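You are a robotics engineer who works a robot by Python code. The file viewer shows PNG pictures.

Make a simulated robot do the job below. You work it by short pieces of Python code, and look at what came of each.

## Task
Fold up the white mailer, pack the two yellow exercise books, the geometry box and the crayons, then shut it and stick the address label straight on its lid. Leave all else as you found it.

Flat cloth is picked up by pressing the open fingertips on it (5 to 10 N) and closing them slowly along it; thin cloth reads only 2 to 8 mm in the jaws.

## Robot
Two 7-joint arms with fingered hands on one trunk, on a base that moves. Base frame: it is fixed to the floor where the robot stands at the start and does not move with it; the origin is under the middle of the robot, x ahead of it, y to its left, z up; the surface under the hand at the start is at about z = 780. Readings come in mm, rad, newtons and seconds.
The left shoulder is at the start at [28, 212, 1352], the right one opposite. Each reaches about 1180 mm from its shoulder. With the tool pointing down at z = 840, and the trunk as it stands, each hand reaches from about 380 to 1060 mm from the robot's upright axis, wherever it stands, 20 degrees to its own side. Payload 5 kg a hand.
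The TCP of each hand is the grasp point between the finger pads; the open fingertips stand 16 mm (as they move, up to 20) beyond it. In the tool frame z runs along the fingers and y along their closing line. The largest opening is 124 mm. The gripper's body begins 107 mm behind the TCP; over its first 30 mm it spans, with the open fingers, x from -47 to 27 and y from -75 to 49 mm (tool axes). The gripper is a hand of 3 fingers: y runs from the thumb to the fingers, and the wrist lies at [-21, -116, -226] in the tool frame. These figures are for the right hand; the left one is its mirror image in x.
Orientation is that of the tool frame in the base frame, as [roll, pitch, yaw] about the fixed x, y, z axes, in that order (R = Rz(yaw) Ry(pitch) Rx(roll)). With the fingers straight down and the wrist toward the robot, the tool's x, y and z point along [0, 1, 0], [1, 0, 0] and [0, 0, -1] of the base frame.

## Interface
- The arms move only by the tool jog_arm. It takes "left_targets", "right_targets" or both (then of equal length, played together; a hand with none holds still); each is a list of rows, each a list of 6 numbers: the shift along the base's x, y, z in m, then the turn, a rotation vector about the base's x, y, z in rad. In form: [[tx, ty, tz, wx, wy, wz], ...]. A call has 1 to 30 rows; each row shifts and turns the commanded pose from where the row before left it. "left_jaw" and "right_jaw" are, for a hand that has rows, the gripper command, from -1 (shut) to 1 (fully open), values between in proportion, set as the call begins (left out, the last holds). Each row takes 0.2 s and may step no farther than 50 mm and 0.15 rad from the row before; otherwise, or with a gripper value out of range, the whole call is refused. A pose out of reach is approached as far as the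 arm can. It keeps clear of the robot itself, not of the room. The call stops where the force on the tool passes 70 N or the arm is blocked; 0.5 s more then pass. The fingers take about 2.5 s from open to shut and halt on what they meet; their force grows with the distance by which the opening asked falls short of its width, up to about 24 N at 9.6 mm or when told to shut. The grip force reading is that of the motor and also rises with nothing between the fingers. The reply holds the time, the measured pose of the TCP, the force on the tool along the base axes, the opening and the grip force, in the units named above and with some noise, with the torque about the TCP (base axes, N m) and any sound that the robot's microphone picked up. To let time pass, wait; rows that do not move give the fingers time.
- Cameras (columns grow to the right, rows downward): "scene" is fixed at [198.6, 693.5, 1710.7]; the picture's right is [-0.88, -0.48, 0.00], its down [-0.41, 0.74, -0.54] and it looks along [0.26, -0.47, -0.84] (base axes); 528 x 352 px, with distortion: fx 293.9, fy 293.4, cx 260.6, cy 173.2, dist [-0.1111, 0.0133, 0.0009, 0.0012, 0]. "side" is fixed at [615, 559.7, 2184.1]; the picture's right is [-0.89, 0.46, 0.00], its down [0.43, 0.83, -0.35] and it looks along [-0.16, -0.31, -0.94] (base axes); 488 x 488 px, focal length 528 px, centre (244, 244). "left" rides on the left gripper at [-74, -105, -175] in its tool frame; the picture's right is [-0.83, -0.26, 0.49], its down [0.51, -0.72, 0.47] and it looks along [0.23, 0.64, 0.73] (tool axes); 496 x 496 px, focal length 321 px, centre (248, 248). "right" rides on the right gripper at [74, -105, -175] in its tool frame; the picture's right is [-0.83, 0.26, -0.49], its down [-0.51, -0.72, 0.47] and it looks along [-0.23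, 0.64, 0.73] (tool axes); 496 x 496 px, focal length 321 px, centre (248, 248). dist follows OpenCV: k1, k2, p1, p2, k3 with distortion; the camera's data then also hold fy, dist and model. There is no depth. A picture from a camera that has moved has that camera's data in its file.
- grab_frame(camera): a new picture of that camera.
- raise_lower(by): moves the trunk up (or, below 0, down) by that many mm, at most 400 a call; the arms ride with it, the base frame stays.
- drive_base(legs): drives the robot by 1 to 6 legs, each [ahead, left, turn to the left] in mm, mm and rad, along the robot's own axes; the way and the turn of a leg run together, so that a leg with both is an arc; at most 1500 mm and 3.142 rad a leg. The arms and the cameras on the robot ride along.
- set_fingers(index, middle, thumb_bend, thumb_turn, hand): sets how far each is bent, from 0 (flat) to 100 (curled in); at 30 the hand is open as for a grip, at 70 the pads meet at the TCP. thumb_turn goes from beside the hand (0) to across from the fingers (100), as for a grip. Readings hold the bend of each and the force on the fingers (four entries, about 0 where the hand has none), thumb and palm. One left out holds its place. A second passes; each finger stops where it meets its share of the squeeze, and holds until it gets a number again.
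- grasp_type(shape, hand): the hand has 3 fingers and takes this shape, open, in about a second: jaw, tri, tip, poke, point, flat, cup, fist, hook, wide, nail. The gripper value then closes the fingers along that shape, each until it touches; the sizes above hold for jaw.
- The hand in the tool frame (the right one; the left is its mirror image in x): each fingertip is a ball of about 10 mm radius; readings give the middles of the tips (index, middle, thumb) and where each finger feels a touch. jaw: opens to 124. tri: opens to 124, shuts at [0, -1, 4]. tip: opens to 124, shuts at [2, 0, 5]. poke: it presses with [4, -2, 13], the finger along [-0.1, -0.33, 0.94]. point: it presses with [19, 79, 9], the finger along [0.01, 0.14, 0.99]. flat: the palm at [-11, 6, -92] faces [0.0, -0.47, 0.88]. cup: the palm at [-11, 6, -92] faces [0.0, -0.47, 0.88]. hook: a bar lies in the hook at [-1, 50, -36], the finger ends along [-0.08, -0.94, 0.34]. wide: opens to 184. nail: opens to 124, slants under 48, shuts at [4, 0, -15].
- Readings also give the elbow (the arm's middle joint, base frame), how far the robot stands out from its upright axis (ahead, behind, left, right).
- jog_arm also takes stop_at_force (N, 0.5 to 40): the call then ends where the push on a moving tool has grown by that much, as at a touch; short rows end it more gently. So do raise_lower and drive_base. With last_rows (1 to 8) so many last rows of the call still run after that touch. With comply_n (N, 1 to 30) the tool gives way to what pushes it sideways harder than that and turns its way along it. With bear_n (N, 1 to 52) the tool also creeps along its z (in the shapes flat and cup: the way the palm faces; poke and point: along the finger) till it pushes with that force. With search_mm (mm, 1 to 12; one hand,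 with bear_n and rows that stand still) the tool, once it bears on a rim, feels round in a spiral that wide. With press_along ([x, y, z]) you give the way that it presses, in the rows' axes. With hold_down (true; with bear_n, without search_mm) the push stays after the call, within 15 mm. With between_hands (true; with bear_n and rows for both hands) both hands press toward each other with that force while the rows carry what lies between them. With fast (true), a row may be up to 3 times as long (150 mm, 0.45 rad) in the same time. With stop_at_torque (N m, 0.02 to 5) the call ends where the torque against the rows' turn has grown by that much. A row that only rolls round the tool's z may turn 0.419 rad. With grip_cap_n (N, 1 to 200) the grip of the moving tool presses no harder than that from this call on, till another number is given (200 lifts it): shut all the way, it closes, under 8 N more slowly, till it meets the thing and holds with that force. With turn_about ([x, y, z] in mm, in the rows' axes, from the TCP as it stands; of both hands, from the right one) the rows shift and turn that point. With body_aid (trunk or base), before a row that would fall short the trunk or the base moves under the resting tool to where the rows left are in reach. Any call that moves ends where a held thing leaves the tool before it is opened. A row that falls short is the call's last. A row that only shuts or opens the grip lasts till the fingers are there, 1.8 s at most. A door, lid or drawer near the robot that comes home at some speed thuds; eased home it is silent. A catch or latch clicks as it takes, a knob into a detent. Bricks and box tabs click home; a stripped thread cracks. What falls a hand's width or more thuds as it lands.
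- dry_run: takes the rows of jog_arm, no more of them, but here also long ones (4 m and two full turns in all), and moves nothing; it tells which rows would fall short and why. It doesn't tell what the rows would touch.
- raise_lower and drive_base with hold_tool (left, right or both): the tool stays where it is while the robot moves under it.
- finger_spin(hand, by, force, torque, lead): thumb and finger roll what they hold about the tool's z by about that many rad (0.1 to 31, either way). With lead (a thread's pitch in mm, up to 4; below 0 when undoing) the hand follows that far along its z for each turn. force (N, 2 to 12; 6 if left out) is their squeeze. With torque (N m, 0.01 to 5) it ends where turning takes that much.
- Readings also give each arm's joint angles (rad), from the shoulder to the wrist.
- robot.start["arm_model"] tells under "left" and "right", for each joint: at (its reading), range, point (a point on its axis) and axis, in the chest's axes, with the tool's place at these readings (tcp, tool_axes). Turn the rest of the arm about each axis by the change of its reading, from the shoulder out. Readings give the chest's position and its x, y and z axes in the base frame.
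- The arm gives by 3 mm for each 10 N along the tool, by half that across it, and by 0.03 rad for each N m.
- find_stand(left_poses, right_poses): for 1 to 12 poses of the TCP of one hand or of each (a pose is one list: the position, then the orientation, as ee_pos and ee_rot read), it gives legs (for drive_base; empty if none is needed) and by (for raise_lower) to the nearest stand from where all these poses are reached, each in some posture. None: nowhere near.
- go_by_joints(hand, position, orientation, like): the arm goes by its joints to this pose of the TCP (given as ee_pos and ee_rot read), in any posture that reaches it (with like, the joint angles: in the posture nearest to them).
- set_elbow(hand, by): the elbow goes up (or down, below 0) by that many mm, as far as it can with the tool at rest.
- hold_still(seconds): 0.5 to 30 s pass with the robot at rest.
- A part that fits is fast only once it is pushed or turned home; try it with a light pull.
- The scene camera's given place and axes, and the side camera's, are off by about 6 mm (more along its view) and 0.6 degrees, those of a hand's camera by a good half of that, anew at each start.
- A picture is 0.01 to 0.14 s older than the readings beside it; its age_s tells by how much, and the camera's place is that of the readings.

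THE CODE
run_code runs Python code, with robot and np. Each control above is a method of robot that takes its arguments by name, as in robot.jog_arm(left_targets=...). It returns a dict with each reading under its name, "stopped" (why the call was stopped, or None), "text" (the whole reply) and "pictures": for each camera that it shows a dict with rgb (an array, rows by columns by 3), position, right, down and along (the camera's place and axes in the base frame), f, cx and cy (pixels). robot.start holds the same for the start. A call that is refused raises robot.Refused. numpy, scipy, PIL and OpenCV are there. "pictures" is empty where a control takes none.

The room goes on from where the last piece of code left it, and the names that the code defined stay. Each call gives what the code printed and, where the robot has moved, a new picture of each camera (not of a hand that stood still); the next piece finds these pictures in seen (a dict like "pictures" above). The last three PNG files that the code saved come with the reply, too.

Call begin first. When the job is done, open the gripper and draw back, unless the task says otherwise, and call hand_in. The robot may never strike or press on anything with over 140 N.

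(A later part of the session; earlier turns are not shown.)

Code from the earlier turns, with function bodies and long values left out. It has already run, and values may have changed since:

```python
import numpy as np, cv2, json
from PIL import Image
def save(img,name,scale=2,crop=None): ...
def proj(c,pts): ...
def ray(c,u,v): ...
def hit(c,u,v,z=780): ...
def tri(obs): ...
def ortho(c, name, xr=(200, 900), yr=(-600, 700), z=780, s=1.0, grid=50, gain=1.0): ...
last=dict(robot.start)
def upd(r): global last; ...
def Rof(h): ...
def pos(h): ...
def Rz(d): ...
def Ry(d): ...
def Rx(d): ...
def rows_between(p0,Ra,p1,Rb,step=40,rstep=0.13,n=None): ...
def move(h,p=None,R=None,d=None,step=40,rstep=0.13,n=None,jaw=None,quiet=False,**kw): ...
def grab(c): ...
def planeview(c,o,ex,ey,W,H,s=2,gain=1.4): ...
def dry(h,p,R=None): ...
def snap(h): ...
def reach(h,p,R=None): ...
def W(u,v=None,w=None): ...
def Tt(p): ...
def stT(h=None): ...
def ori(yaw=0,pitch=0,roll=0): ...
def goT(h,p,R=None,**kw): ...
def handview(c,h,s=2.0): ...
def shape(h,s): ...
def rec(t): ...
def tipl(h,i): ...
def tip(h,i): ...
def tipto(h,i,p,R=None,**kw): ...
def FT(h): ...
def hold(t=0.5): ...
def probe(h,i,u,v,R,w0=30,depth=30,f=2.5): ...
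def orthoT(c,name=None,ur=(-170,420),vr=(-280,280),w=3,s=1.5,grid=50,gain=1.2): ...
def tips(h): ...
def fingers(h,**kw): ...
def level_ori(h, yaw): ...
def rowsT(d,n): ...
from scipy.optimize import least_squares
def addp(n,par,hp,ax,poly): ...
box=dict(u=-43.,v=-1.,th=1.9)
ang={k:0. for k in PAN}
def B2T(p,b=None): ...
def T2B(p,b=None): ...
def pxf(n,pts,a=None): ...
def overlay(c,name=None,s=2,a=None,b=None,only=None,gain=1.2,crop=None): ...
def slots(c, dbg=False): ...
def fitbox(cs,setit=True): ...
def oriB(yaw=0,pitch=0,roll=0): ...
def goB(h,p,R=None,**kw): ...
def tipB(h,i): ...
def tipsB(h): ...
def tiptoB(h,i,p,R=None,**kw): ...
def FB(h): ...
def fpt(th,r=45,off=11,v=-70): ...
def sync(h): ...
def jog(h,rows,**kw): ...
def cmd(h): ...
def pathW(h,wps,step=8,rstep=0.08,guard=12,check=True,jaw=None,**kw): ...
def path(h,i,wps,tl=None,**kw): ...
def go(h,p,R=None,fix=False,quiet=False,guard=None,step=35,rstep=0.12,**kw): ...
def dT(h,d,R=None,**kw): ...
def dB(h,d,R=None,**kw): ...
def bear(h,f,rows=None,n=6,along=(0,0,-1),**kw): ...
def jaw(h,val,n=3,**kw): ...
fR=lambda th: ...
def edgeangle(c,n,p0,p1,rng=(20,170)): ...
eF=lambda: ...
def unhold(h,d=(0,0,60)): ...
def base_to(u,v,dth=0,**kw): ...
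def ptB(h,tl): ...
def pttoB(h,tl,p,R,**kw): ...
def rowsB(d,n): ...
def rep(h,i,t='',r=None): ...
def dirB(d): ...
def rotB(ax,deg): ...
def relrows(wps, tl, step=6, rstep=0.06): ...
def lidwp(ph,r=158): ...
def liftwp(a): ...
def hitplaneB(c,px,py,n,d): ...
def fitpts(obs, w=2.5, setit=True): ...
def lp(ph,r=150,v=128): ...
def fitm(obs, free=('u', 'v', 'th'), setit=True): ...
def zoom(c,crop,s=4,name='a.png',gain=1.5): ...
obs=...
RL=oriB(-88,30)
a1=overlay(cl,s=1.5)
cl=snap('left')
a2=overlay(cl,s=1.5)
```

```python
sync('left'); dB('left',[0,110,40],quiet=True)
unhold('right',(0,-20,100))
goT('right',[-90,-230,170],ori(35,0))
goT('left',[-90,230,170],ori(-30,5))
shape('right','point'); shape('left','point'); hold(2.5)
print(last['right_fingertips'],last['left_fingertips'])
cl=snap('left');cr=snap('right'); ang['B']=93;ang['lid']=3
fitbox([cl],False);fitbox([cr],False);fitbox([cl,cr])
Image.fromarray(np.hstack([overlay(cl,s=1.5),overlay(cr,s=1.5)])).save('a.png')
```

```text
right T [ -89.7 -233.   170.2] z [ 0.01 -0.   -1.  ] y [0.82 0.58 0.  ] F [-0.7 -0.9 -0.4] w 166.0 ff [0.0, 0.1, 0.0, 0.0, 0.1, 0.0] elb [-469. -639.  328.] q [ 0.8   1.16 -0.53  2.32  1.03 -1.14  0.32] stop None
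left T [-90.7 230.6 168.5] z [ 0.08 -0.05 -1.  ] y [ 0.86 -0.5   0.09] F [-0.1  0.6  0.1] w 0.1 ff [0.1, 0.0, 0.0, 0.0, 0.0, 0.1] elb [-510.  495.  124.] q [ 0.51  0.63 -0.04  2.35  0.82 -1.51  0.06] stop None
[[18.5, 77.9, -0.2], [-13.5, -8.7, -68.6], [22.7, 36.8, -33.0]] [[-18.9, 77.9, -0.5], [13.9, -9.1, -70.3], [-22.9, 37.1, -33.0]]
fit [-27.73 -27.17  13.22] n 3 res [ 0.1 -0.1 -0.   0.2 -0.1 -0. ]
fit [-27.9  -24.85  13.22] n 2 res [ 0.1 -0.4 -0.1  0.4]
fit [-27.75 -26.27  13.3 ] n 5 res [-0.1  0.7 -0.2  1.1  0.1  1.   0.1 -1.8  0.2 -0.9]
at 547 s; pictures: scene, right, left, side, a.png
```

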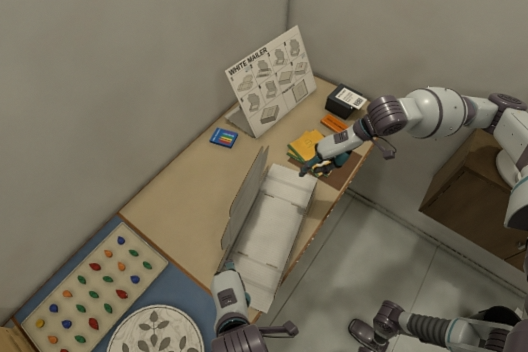

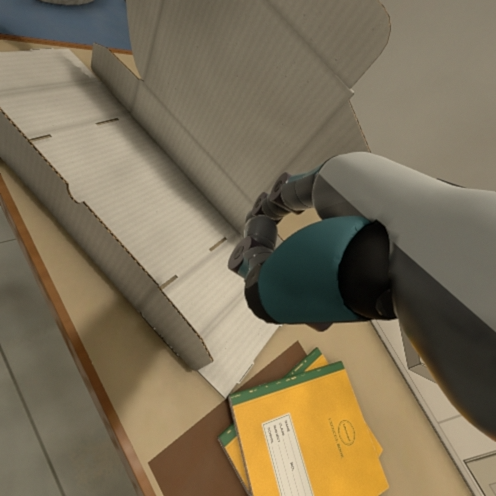

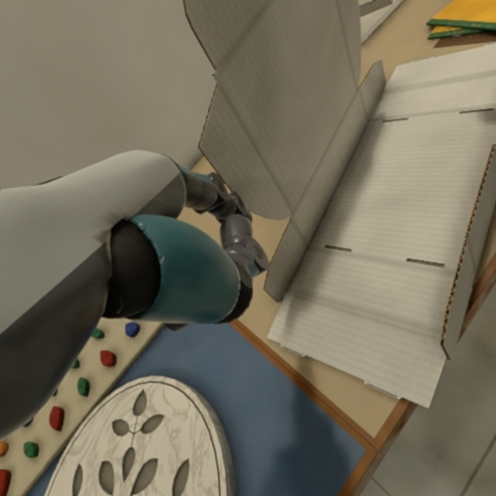

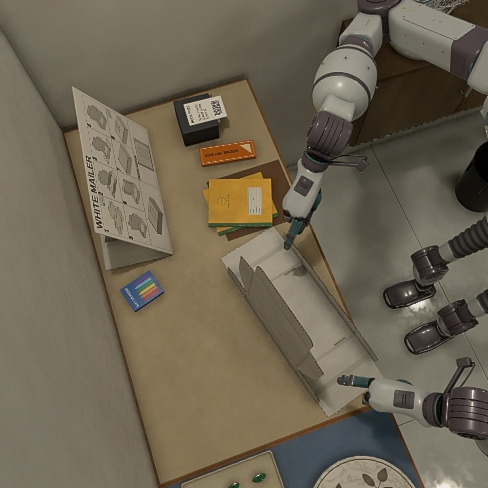

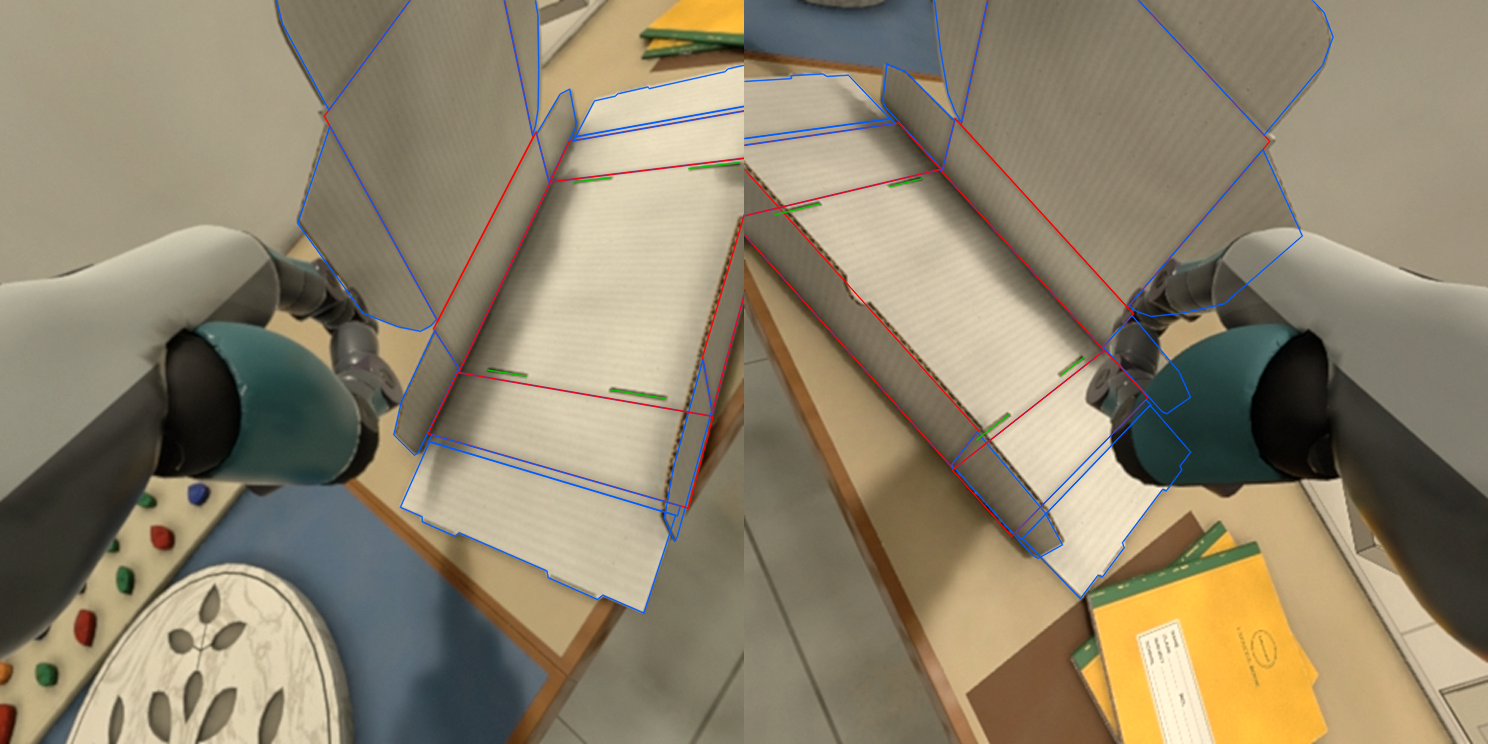

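```python
def pin(h,u,v,yaw,pitch=0,f=18,w0=100):
    R=oriB(yaw,pitch)
    tiptoB(h,0,[u,v,w0],R,guard=5,quiet=True)
    r=tiptoB(h,0,[u,v,20],R,guard=5,quiet=True)
    if r['stopped']: raise RuntimeError('pin stopped')
    r=bear(h,f,n=10,hold_down=True); print('pin',tipB(h,0).round(1),FB(h).round(1),Tt(last[h+'_elbow']).round(0))
def earpt(fb,s,a,L=68,off=11.5,w=33):
    t=np.radians(a); hu=fb*93.5
    return [hu-fb*(L*np.sin(t)-off*np.cos(t)), s*(119+L*np.cos(t)+off*np.sin(t)), w]
pin('right',15,-10,45)
eR=lambda a: oriB(-20-60*max(a,0)/130,0)
tiptoB('left',0,earpt(-1,1,-14,w=100),eR(0),guard=5)
tiptoB('left',0,earpt(-1,1,-14),eR(0),guard=3,fix=True)
for a in (10,30,50,70,90,110,126):
    r=path('left',0,[(earpt(-1,1,a-10),eR(a-10)),(earpt(-1,1,a),eR(a))],guard=6); rep('left',0,a)
    if r['stopped']: break
cr=snap('right'); ang['eFL']=126; a1=overlay(cr,s=1.5)
r=path('left',0,[(earpt(-1,1,a),eR(a)) for a in range(120,59,-10)],guard=6); rep('left',0,'back')
cr=snap('right'); ang['eFL']=90; a2=overlay(cr,s=1.5)
Image.fromarray(np.hstack([a1,a2])).save('a.png')
```

```text
pin [ 14.9 -11.9   8.5] [-2.  -4.8 18. ] [-401. -538.  201.]
left hand would fall short: row 3, 4, 5, 6 (row 3: joint 4 at its end (1 is at the shoulder); short by 25.0 mm and 0.052 rad; no clear posture reaches the last pose from here; it does with the base -100.0 mm ahead and 0.0 to the left; it does with the tool turned by [0.122, 0.506, 0.0] rad about the base axes; with body_aid the robot looks for a place from which the rows are in reach)
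left fingertips at the last pose, as now bent (base frame): [[207.0, 519.0, 879.0], [131.0, 572.0, 949.0], [167.0, 525.0, 912.0]]
Traceback (most recent call last):
  File "code24", line 6, in tiptoB
    def tiptoB(h,i,p,R=None,**kw): return tipto(h,i,B2T(p),R,**kw)
                                          ~~~~~^^^^^^^^^^^^^^^^^^^
  File "code12", line 6, in tipto
    return go(h,W(p)-R@tipl(h,i),R,**kw)
  File "code27", line 47, in go
    r=pathW(h,[(np.asarray(p,float),R)],step=step,rstep=rstep,guard=guard,**kw)
  File "code27", line 31, in pathW
    if 'every row is in reach' not in t: print(t); raise RuntimeError('reach')
                                                   ^^^^^^^^^^^^^^^^^^^^^^^^^^^
RuntimeError: reach
at 560 s; pictures: scene, right, side
```

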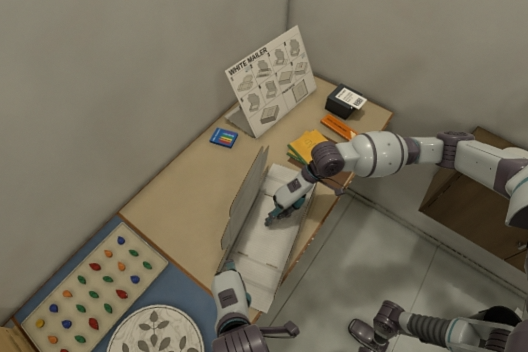

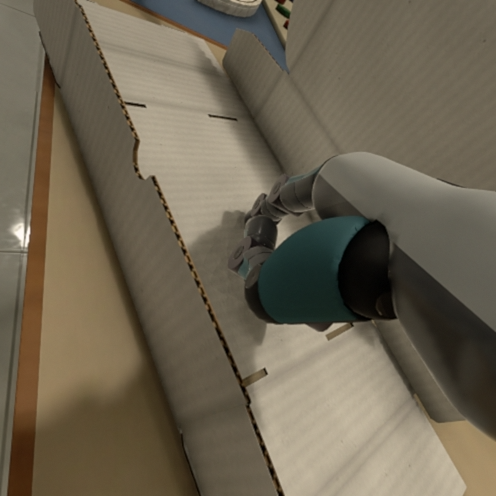

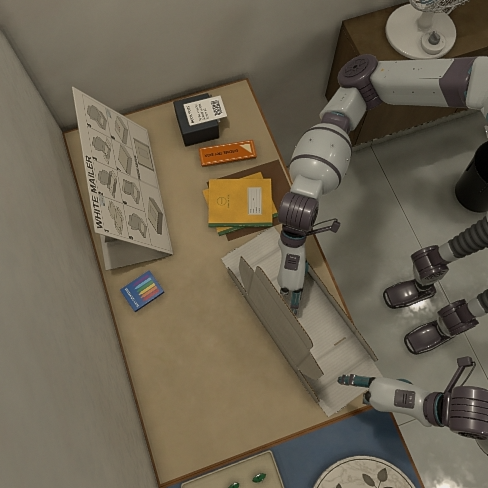

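```python
unhold('right',(0,0,110))
base_to(-740,-40)
stT()
pin('right',15,-10,45)
eR=lambda a: oriB(-35-45*max(a,0)/130,0)
tiptoB('left',0,earpt(-1,1,-14,w=100),eR(0),guard=5)
tiptoB('left',0,earpt(-1,1,-14),eR(0),guard=3,fix=True)
cr=snap('right'); fitbox([cr],False)
for a in (10,30,50,70,90,110,126):
    r=path('left',0,[(earpt(-1,1,a-10),eR(a-10)),(earpt(-1,1,a),eR(a))],guard=6); rep('left',0,a)
    if r['stopped']: break
cr=snap('right'); ang['eFL']=126; a1=overlay(cr,s=1.5)
r=path('left',0,[(earpt(-1,1,a),eR(a)) for a in range(120,59,-10)],guard=6); rep('left',0,'back')
cr=snap('right'); ang['eFL']=90; a2=overlay(cr,s=1.5)
Image.fromarray(np.hstack([a1,a2])).save('a.png')
```

```text
base [-740.7  -40.2    0. ] 0.4 None [660.0, 260.0, 585.0, 638.0]
left T [-188.   189.2  168.1] z [ 0.07 -0.05 -1.  ] y [ 0.86 -0.5   0.09] F [-0.2  0.4 -0.4] w 0.0 ff [0.0, 0.0, 0.0, 0.1, 0.0, 0.1] elb [-606.  451.  125.] q [ 0.51  0.63 -0.04  2.35  0.82 -1.51  0.06] stop None
right T [-133.8 -151.6  107.5] z [ 0.   -0.01 -1.  ] y [ 0.53  0.85 -0.  ] F [-0.6 -0.3 -0.6] w 119.0 ff [0.0, 0.0, 0.0, 0.0, 0.0, 0.0] elb [-463. -584.  232.] q [ 0.99  0.82 -0.75  2.07  1.08 -1.2  -0.1 ] stop None
pin [19.7 -9.3 10.1] [-3.2 -2.6 13.2] [-422. -504.  188.]
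left T [-253.5  168.7   96.6] z [ 0.  0. -1.] y [ 0.93 -0.37  0.  ] F [0.  0.4 0.1] w 0.0 ff [0.0, 0.0, 0.1, 0.0, 0.0, 0.0] elb [-680.  435.  108.] q [ 0.32  0.59 -0.11  2.45  0.57 -1.52  0.19] stop None
left T [-253.8  168.3   35.2] z [-0.   -0.01 -1.  ] y [ 0.93 -0.37 -0.  ] F [-0.9  0.7 -0.3] w 0.0 ff [0.1, 0.0, 0.0, 0.0, 0.0, 0.0] elb [-718.  424.  100.] q [ 0.23  0.56 -0.14  2.36  0.49 -1.38  0.14] stop None
fit [-30.23 -18.42  11.57] n 2 res [-0.8  4.   0.8 -4. ]
10 pt [-93.  186.   35.9] F [-0.4  0.9 -0.3] ff [0.2, 0.1, 0.0, 0.1, 0.0, 0.0] touch None | other F [ 2.3  2.8 17.1]
30 pt [-70.4 185.5  33.4] F [-1.2  0.4  0.1] ff [1.4, 0.0, 0.0, 0.0, 0.0, 0.0] touch [[-15.0, 86.4, 1.2], None, None] | other F [ 2.9  2.5 17.6]
50 pt [-51.3 170.4  37.6] F [0.1 0.5 0. ] ff [0.6, 0.1, 0.1, 0.0, 0.1, 0.0] touch [[-14.8, 86.5, -2.6], None, None] | other F [ 2.5  2.5 17. ]
70 pt [-33.7 148.3  34.7] F [-1.3  1.1  0.3] ff [0.9, 0.0, 0.0, 0.0, 0.1, 0.0] touch [[-24.9, 86.5, -2.7], None, None] | other F [ 2.6  1.4 18.2]
90 pt [-26.7 130.5  35.3] F [1.3 0.5 0.5] ff [0.5, 0.0, 0.0, 0.0, 0.0, 0.0] touch [[-24.5, 84.6, -3.0], None, None] | other F [ 0.8  1.5 17.6]
110 pt [-25.8 103.9  36. ] F [0.1 1.  0.5] ff [0.7, 0.1, 0.1, 0.0, 0.1, 0.0] touch [[-25.4, 86.3, -3.4], None, None] | other F [ 1.5  1.5 17.4]
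126 pt [-34.7  86.2  35.3] F [1.4 0.6 0.5] ff [0.6, 0.0, 0.1, 0.0, 0.1, 0.0] touch [[-25.2, 85.8, -3.3], None, None] | other F [ 1.9  2.2 16.6]
back pt [-41.3 161.6  35.8] F [-0.4  0.1 -0.7] ff [0.0, 0.0, 0.0, 0.0, 0.1, 0.0] touch None | other F [ 0.9  1.5 19.3]
at 604 s; pictures: scene, right, left, side, a.png
```

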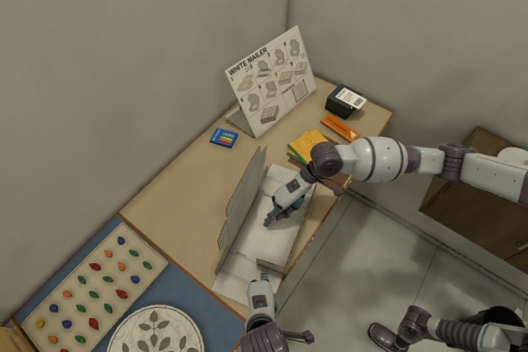

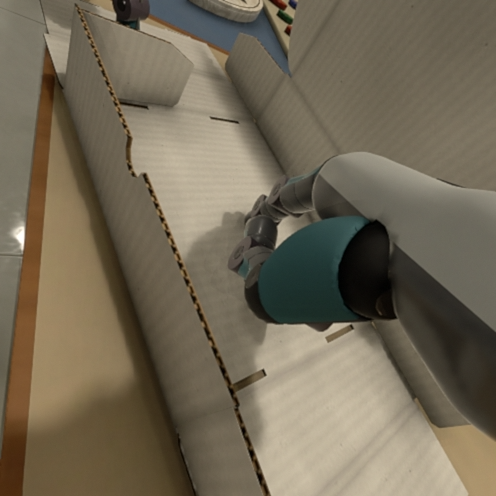

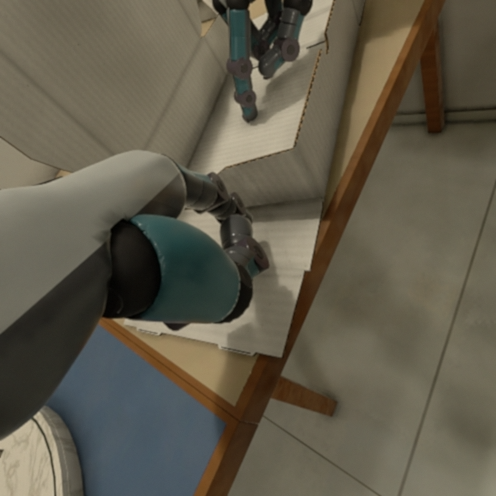

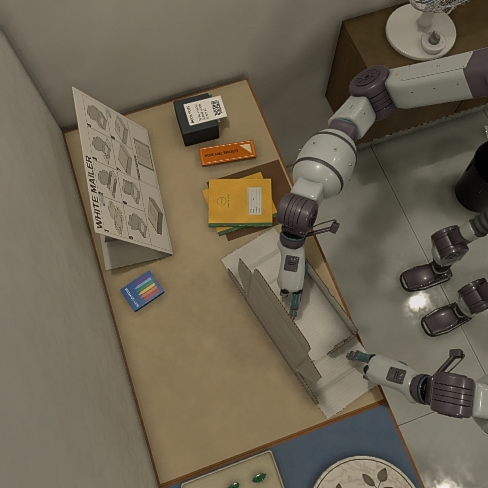

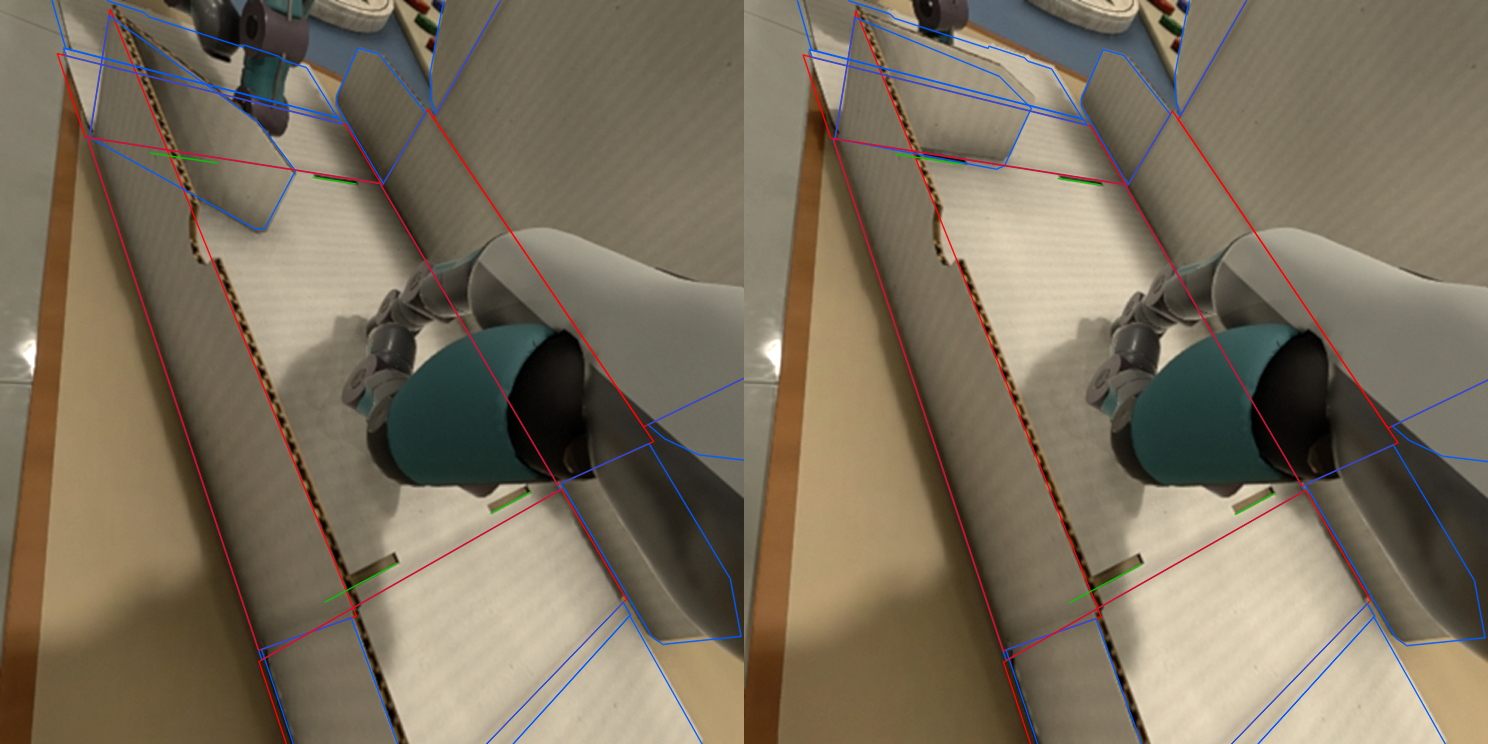

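```python
ang['eFL']=86
def eB(a,s=1): return oriB(-s*np.interp(a,[0,60,130],[85,62,50]),3)
r=path('left',0,[([-41,170,110],None),([0,225,110],oriB(-70,3)),([124,225,110],eB(0)),([124,225,45],eB(0)),(earpt(1,1,-14,w=38),eB(0))],guard=3,step=20); hold(0.5); rep('left',0,'start'); stT('left')
assert not r['stopped']
for a in (10,30,50,70,90,110,128):
    r=path('left',0,[(earpt(1,1,a-10,w=38),eB(a-10)),(earpt(1,1,a,w=38),eB(a))],guard=6); rep('left',0,a)
    if r['stopped']: break
cr=snap('right'); ang['eBL']=128; a1=overlay(cr,s=1.5)
r=path('left',0,[(earpt(1,1,a,w=38),eB(a)) for a in range(120,69,-10)],guard=6); rep('left',0,'back')
cr=snap('right'); ang['eBL']=90; a2=overlay(cr,s=1.5)
Image.fromarray(np.hstack([a1,a2])).save('a.png')
```

```text
start pt [120.1 180.8  40.8] F [0.5 0.4 0.6] ff [0.0, 0.0, 0.1, 0.1, 0.0, 0.0] touch None | other F [ 0.9  0.7 18.1]
left T [ 41.5 256.3  36.6] z [ 0.01 -0.05 -1.  ] y [ 0.32 -0.95  0.05] F [0.4 0.6 0.6] w 118.9 ff [0.0, 0.0, 0.1, 0.1, 0.0, 0.0] elb [-414.  420.  196.] q [ 1.03  0.56 -0.35  1.3   1.3  -1.45 -1.09] stop None
10 pt [ 92.1 185.1  41.4] F [ 0.2  1.3 -0.5] ff [0.4, 0.0, 0.1, 0.0, 0.1, 0.1] touch [[-27.4, 78.1, 0.7], None, None] | other F [ 0.9  0.7 17.7]
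30 pt [ 67.5 180.4  39.6] F [0.5 0.6 0.4] ff [0.6, 0.0, 0.0, 0.1, 0.1, 0.0] touch [[-28.0, 80.4, 1.1], None, None] | other F [ 0.8  0.7 17.5]
50 pt [ 49.8 171.   43.6] F [2.1 0.9 1.5] ff [1.6, 0.1, 0.0, 0.0, 0.0, 0.0] touch [[-24.7, 85.8, -2.4], None, None] | other F [ 1.1  1.1 17.9]
70 pt [ 31.1 151.   41.5] F [-0.2 -0.1  0.4] ff [0.5, 0.0, 0.0, 0.1, 0.0, 0.0] touch [[-24.6, 86.1, -2.7], None, None] | other F [ 1.5  0.6 18.1]
90 pt [ 22.3 127.9  41.3] F [0.8 1.  1.2] ff [0.4, 0.1, 0.0, 0.1, 0.1, 0.0] touch [[-25.5, 84.7, -3.3], None, None] | other F [ 0.8  1.1 17.7]
110 pt [ 25.2 102.5  40.8] F [-0.3  0.9  0.4] ff [0.5, 0.0, 0.0, 0.0, 0.0, 0.0] touch [[-26.0, 86.8, 6.9], None, None] | other F [ 0.6  0.6 17.2]
128 pt [32.7 86.5 40.2] F [-0.9  1.   0.1] ff [0.7, 0.1, 0.0, 0.0, 0.0, 0.1] touch [[-18.6, 86.3, 1.1], None, None] | other F [ 0.3  1.1 16.8]
back pt [ 31.1 150.1  40.6] F [-0.3  0.   0.8] ff [0.0, 0.1, 0.1, 0.0, 0.1, 0.0] touch None | other F [ 1.2 -0.  17.6]
at 636 s; pictures: scene, right, left, side, a.png
```

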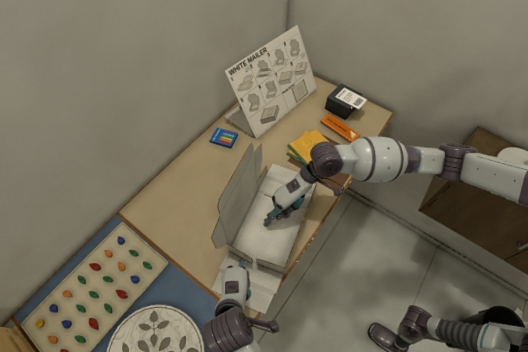

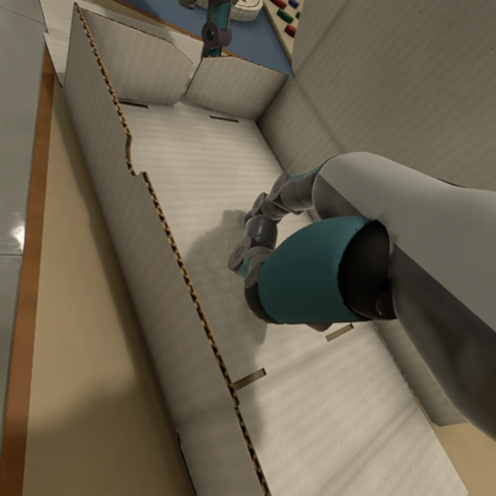

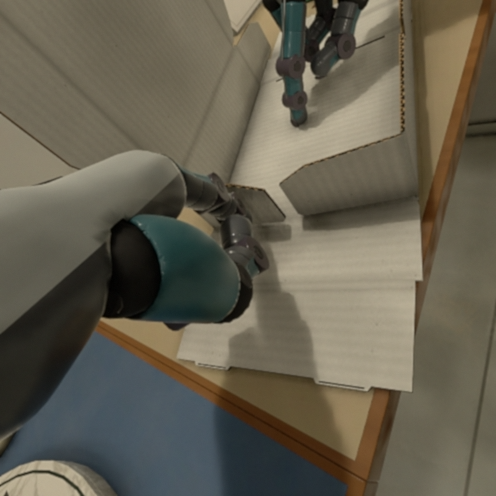

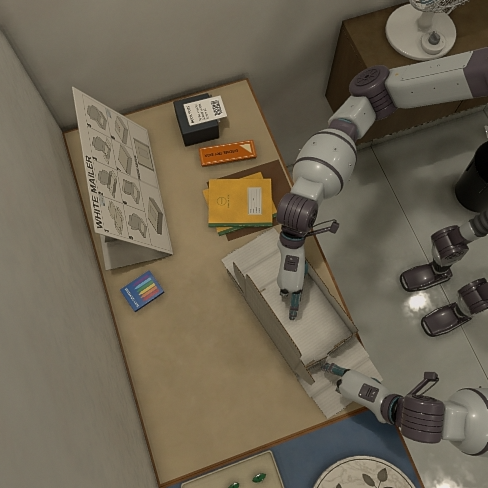

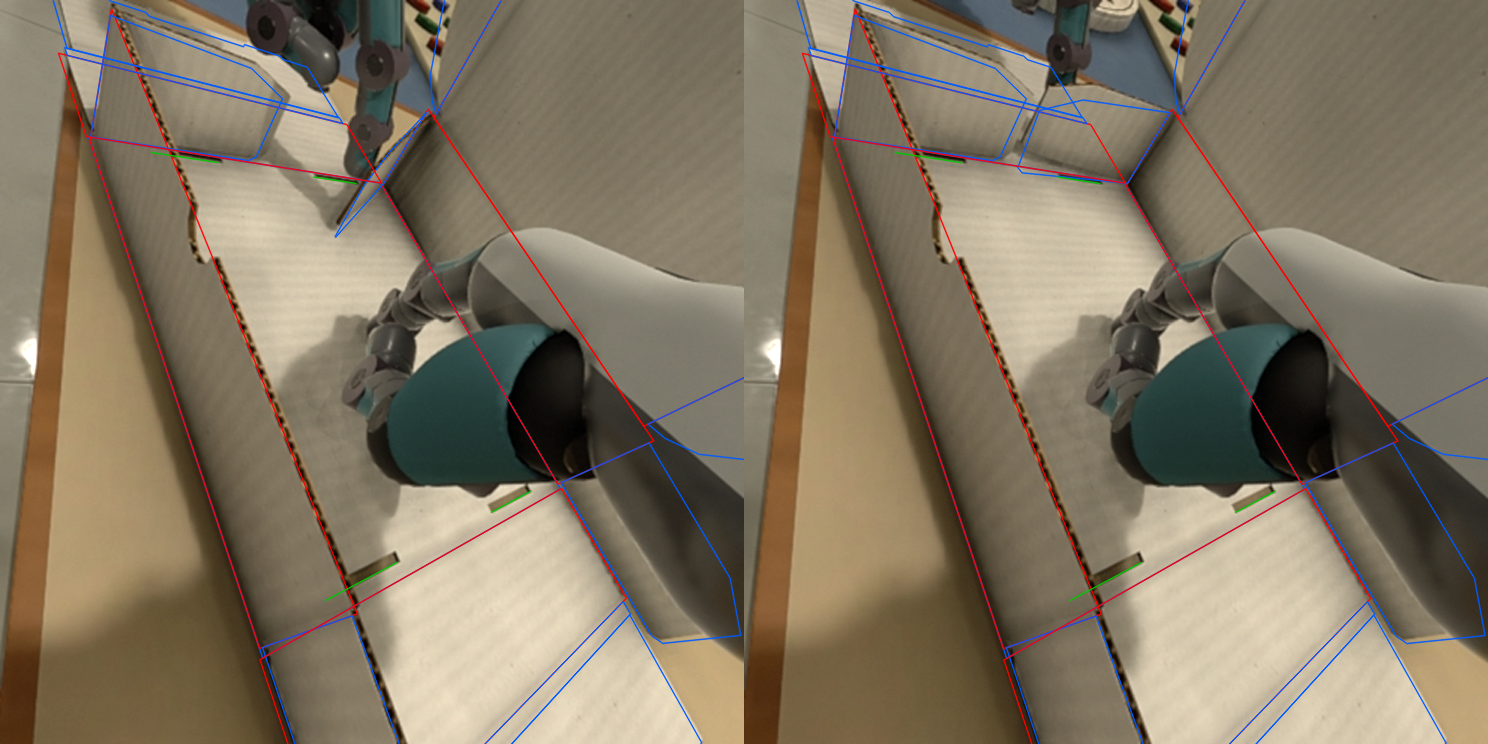

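```python
r=path('left',0,[(earpt(1,1,a,w=38),eB(a)) for a in (80,90,100,110,120,130,137)],guard=6); rep('left',0,137)
r=path('left',0,[(earpt(1,1,a,w=38),eB(a)) for a in range(130,69,-10)],guard=6); rep('left',0,'back')
dB('left',[-10,20,110],quiet=True)
cr=snap('right'); cl=snap('left'); ang['eBL']=87; ang['B']=89; fitbox([cl],False)
Image.fromarray(np.hstack([overlay(cl,s=1.5),overlay(cr,s=1.5)])).save('a.png')
```

```text
137 pt [37.6 76.  40. ] F [-1.4 -0.6  0.5] ff [0.7, 0.0, 0.0, 0.1, 0.0, 0.0] touch [[-13.5, 87.4, 0.5], None, None] | other F [-0.1  0.9 17. ]
back pt [ 31.9 149.7  40.8] F [0.4 0.4 0.3] ff [0.1, 0.0, 0.0, 0.1, 0.0, 0.1] touch None | other F [ 0.6  1.3 17.4]
too few []
at 646 s; pictures: scene, right, left, side, a.png
```

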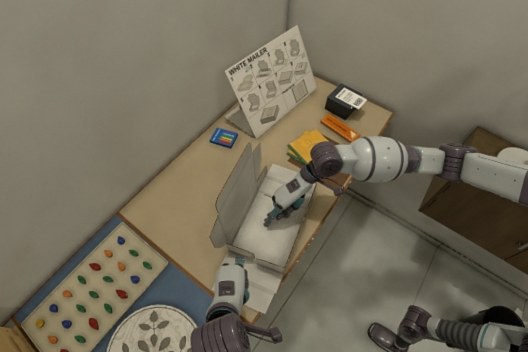

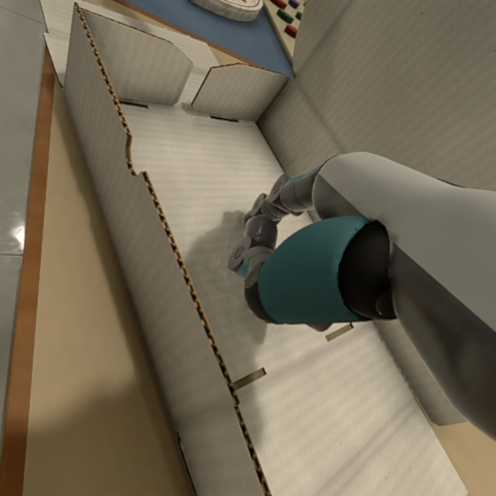

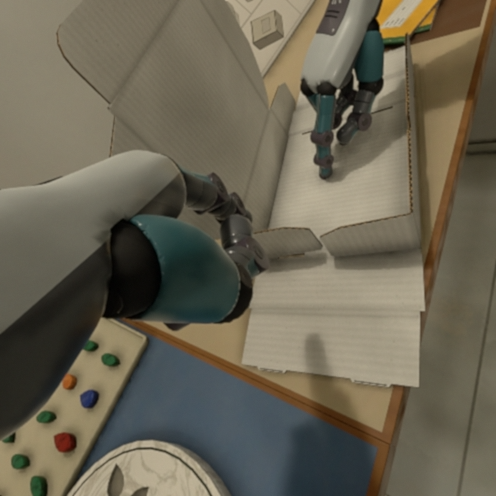

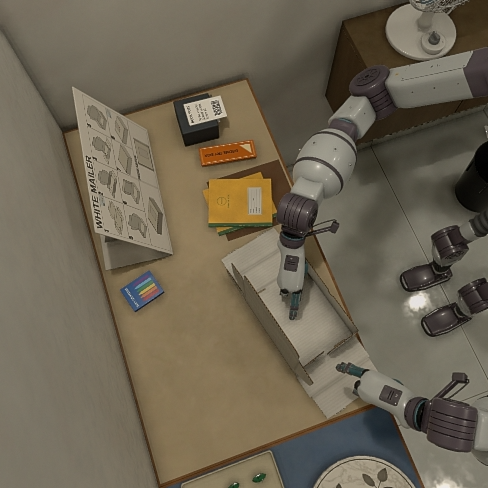

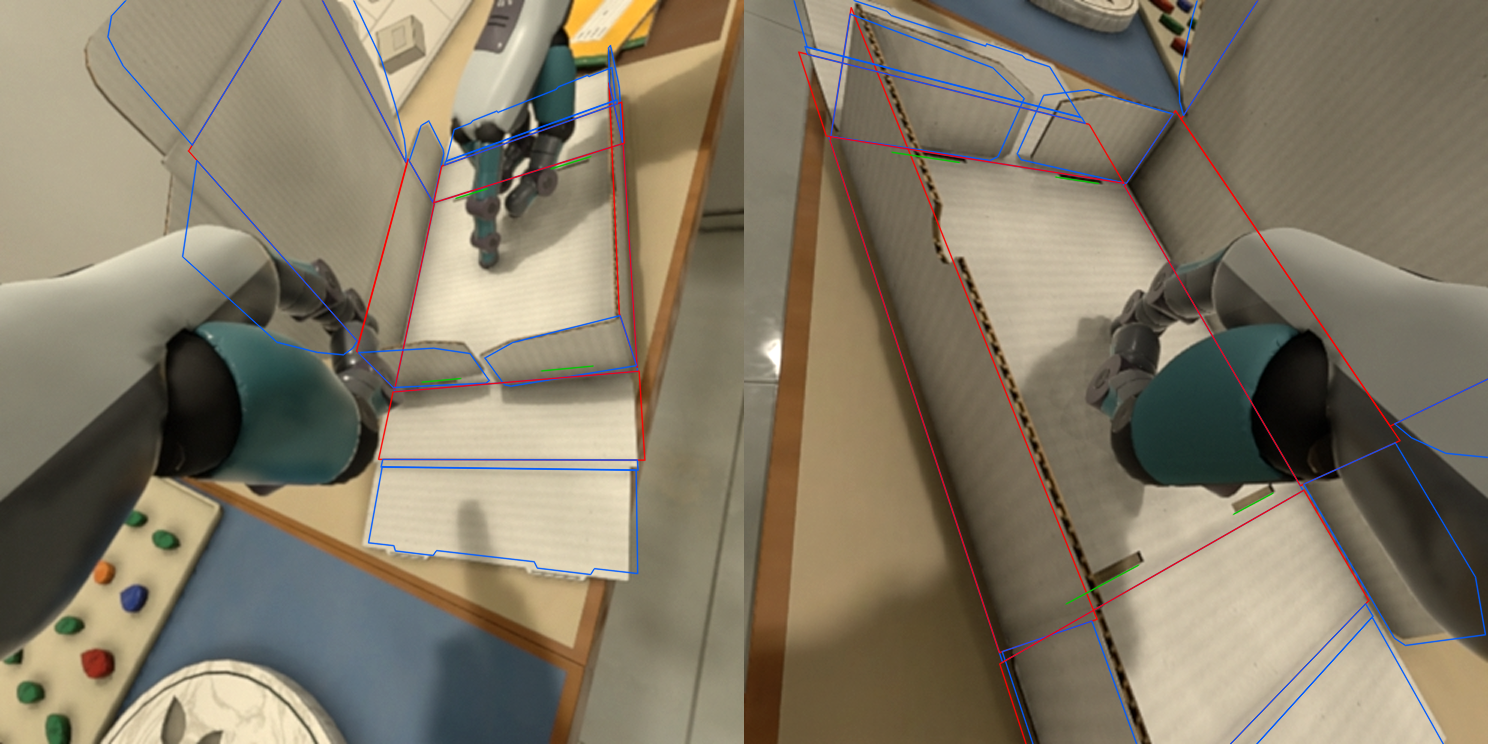

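```python
unhold('right',(0,0,100))
tiptoB('right',0,[-40,-200,140],oriB(35,0),guard=5)
box.update(u=box['u']+2,v=box['v']+4)
pin('left',15,10,-45)
cl=snap('left');cr=snap('right')
fitbox([cl],False);fitbox([cr],False);fitbox([cl,cr])
ang['B']=88; ang['lid']=-1
Image.fromarray(np.hstack([overlay(cl,s=1.5),overlay(cr,s=1.5)])).save('a.png')
```

```text
right T [ -57.5 -298.2  140.1] z [ 0.    0.01 -1.  ] y [0.66 0.75 0.01] F [ 0.3  0.3 -0.4] w 119.0 ff [0.0, 0.1, 0.1, 0.0, 0.0, 0.1] elb [-488. -628.  276.] q [ 0.99  0.95 -0.59  1.89  1.25 -1.17 -0.23] stop None
pin [14.1  7.9  9.1] [-3.8  4.4 16.6] [-521.  355.   90.]
too few [((50, -115.5), array([  44.56068627, -131.66408743]))]
fit [-28.43 -29.44  13.06] n 2 res [-1.  -0.2  1.   0.2]
fit [-28.72 -29.66  12.89] n 3 res [ 1.2  0.6 -1.6 -0.4  0.4 -0.2]
at 673 s; pictures: scene, right, left, side, a.png
```

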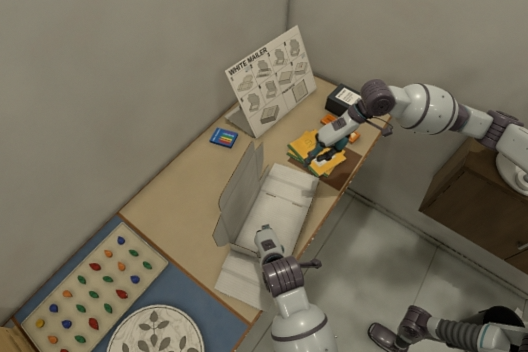

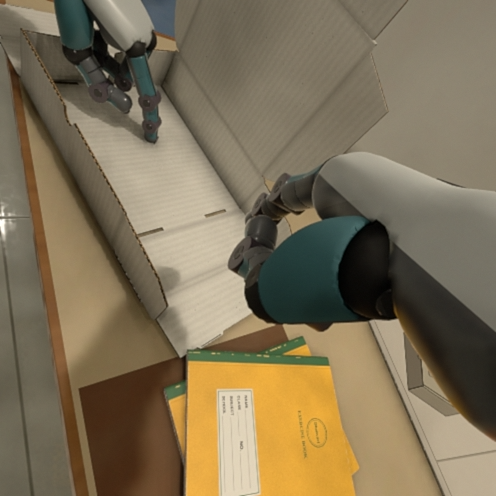

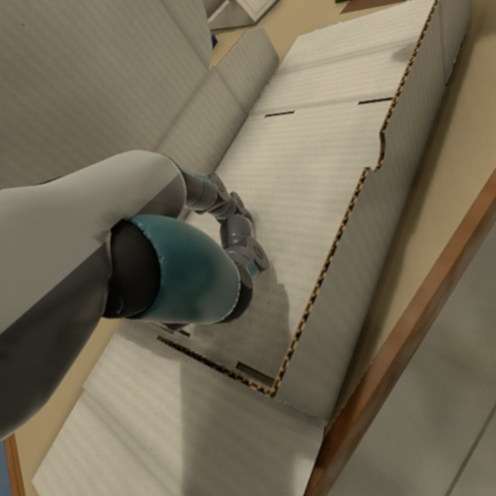

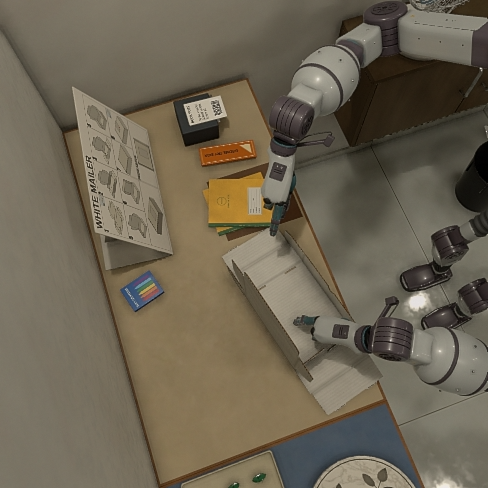

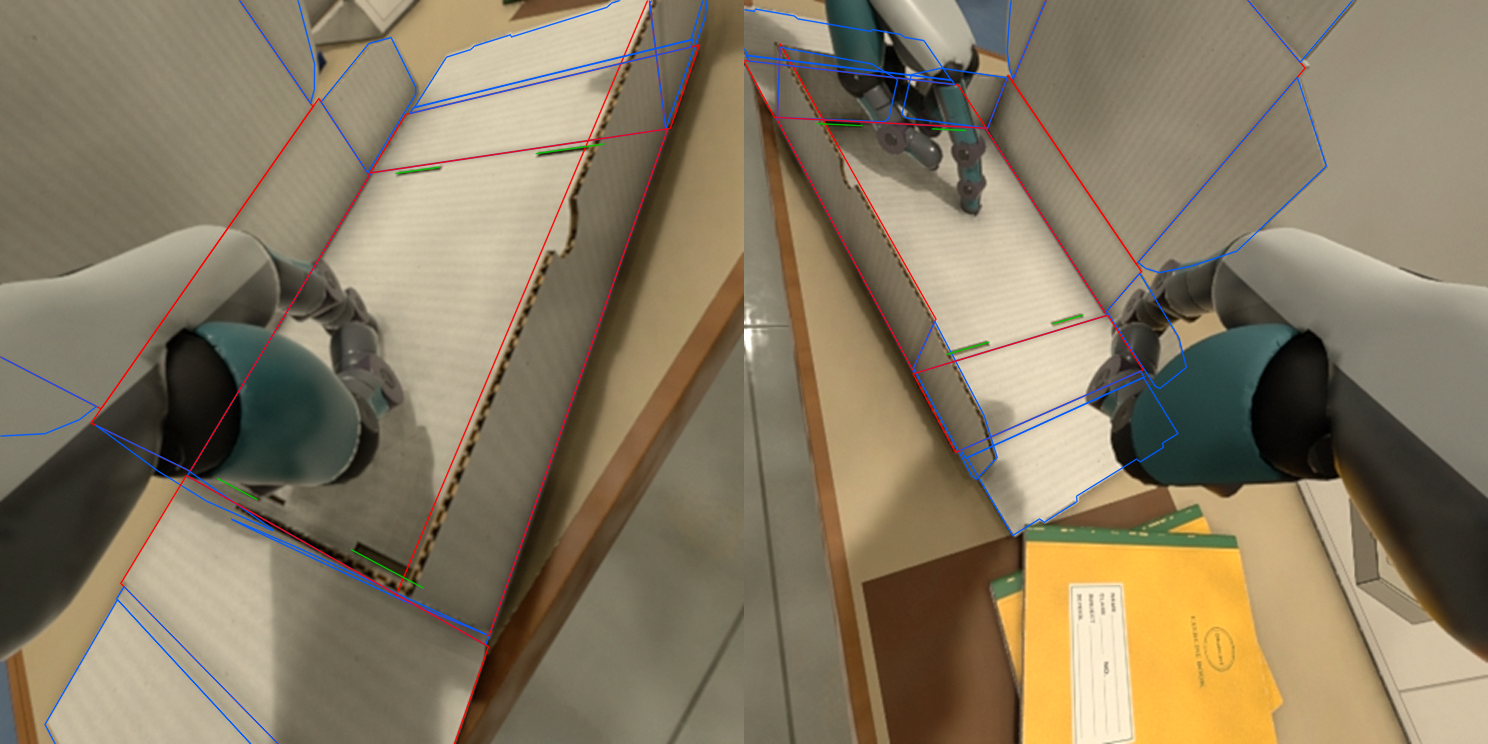

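```python
ang['F']=89
eRr=lambda a: oriB(15+50*max(a,0)/130,0)
tiptoB('right',0,earpt(-1,-1,-16,w=100),eRr(0),guard=5)
tiptoB('right',0,earpt(-1,-1,-16,w=36),eRr(0),guard=3,fix=True)
for a in (10,30,50,70,90,110,130):
    r=path('right',0,[(earpt(-1,-1,a-10,w=36),eRr(a-10)),(earpt(-1,-1,a,w=36),eRr(a))],guard=6); rep('right',0,a)
    if r['stopped']: break
stT('right')
cl=snap('left'); ang['eFR']=130; a1=overlay(cl,s=1.5)
r=path('right',0,[(earpt(-1,-1,a,w=36),eRr(a)) for a in range(120,59,-10)],guard=6); rep('right',0,'back')
cl=snap('left'); ang['eFR']=90; a2=overlay(cl,s=1.5)
Image.fromarray(np.hstack([a1,a2])).save('a.png'); stT('right')
```

```text
elbow: [-210.4, -198.2, 1056.4]
right joints allow a turn about the tool's z of: [1.571, -3.142]
the right forearm leant on something, up to 78 N
trunk travel left (down, up): [-476.0, 88.0]
robot x, y, heading: [-357.2, 424.9, -0.119]
stands out: [745.0, 260.0, 484.0, 698.0]
chest position: [-316.7, 422.7, 1292.7]
chest axes: [[0.9139, -0.1088, -0.391], [0.1179, 0.993, -0.0007], [0.3884, -0.0455, 0.9204]]
hardest press of base, trunk or arm so far: 77 N
stops so far: 2
stopped in row 2 (right hand): the arm was blocked (forearm on something outside); the commanded pose is now the measured one
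STOP stopped in row 2 (right hand): the arm was blocked (forearm on something outside); the commanded pose is now the measured one
right T [ -85.3 -285.6  126.8] z [ 0.    0.01 -1.  ] y [0.74 0.67 0.01] F [ 0.  -0.8  0.1] w 119.0 ff [0.0, 0.0, 0.0, 0.0, 0.0, 0.0] elb [-509. -640.  277.] q [ 0.91  0.99 -0.59  2.    1.15 -1.12 -0.04] stop stopped in row 2 (right hand): the arm was blocked (forearm on something outside); the commanded pose is now the measured one
elbow: [-211.4, -195.2, 1055.5]
right joints allow a turn about the tool's z of: [1.571, -3.316]
the right forearm leant on something, up to 78 N
trunk travel left (down, up): [-476.0, 88.0]
robot x, y, heading: [-356.7, 425.1, -0.116]
stands out: [745.0, 260.0, 482.0, 698.0]
chest position: [-316.5, 421.0, 1293.1]
chest axes: [[0.9144, -0.1062, -0.3907], [0.1155, 0.9933, 0.0005], [0.388, -0.0456, 0.9205]]
hardest press of base, trunk or arm so far: 78 N
stops so far: 3
stopped in row 1 (right hand): the arm was blocked (forearm on something outside); the commanded pose is now the measured one
STOP stopped in row 1 (right hand): the arm was blocked (forearm on something outside); the commanded pose is now the measured one
right T [ -87.6 -281.9  115.1] z [-0.    0.01 -1.  ] y [0.76 0.65 0.01] F [ 0.4 -0.1 -0.2] w 119.0 ff [0.0, 0.0, 0.1, 0.0, 0.1, 0.0] elb [-513. -638.  274.] q [ 0.89  0.99 -0.59  2.01  1.1  -1.11  0.01] stop stopped in row 1 (right hand): the arm was blocked (forearm on something outside); the commanded pose is now the measured one
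lbow: [-220.3, -195.0, 1047.7]
right joints allow a turn about the tool's z of: [1.571, -3.316]
the right forearm leant on something, up to 81 N
trunk travel left (down, up): [-476.0, 88.0]
robot x, y, heading: [-359.2, 425.6, -0.116]
stands out: [745.0, 260.0, 484.0, 697.0]
chest position: [-311.9, 421.9, 1292.7]
chest axes: [[0.9138, -0.1041, -0.3927], [0.1127, 0.9936, -0.001], [0.3903, -0.0433, 0.9197]]
hardest press of base, trunk or arm so far: 80 N
stops so far: 4
stopped in row 3 (right hand): the arm was blocked (forearm on something outside); the commanded pose is now the measured one
STOP stopped in row 3 (right hand): the arm was blocked (forearm on something outside); the commanded pose is now the measured one
10 pt [ -54.5 -177.9  101.8] F [ 2.9  1.5 -0.3] ff [0.1, 0.0, 0.1, 0.0, 0.1, 0.1] touch None | other F [-3.1 -3.6 17. ]
right T [ -90.3 -277.7  101.3] z [-0.01  0.01 -1.  ] y [0.78 0.62 0.  ] F [ 2.4  2.1 -0.3] w 119.0 ff [0.1, 0.0, 0.1, 0.0, 0.1, 0.1] elb [-521. -638.  268.] q [ 0.86  0.99 -0.59  2.03  1.05 -1.09  0.06] stop stopped in row 3 (right hand): the arm was blocked (forearm on something outside); the commanded pose is now the measured one
3], [-13.5, -8.7, -68.6], [22.7, 36.8, -33.0]]
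right_joint angles: [0.888, 0.913, -0.668, 1.852, 1.175, -1.028, -0.295]
right_elbow: [-196.5, -174.0, 1024.3]
right joints allow a turn about the tool's z of: [1.92, -2.967]
the right forearm leant on something, up to 57 N
trunk travel left (down, up): [-476.0, 88.0]
robot x, y, heading: [-359.2, 425.7, -0.116]
stands out: [743.0, 260.0, 481.0, 674.0]
chest position: [-320.0, 421.2, 1293.1]
chest axes: [[0.9161, -0.1042, -0.3871], [0.1132, 0.9936, 0.0003], [0.3845, -0.0441, 0.9221]]
hardest press of base, trunk or arm so far: 80 N
stops so far: 4
back pt [ -46.5 -163.1   42.6] F [-0.5  0.6  0.2] ff [0.1, 0.0, 0.0, 0.1, 0.1, 0.1] touch None | other F [ 2.1 -3.4 17.5]
right T [ -71.2 -270.4   41.8] z [ 0.01  0.   -1.  ] y [0.63 0.78 0.01] F [-0.7  0.4  0.2] w 119.0 ff [0.1, 0.0, 0.0, 0.1, 0.1, 0.1] elb [-500. -615.  244.] q [ 0.89  0.91 -0.67  1.85  1.18 -1.03 -0.3 ] stop None
at 688 s; hardest press of base, trunk or arm so far: 80 N; pictures: scene, right, left, side, a.png
```

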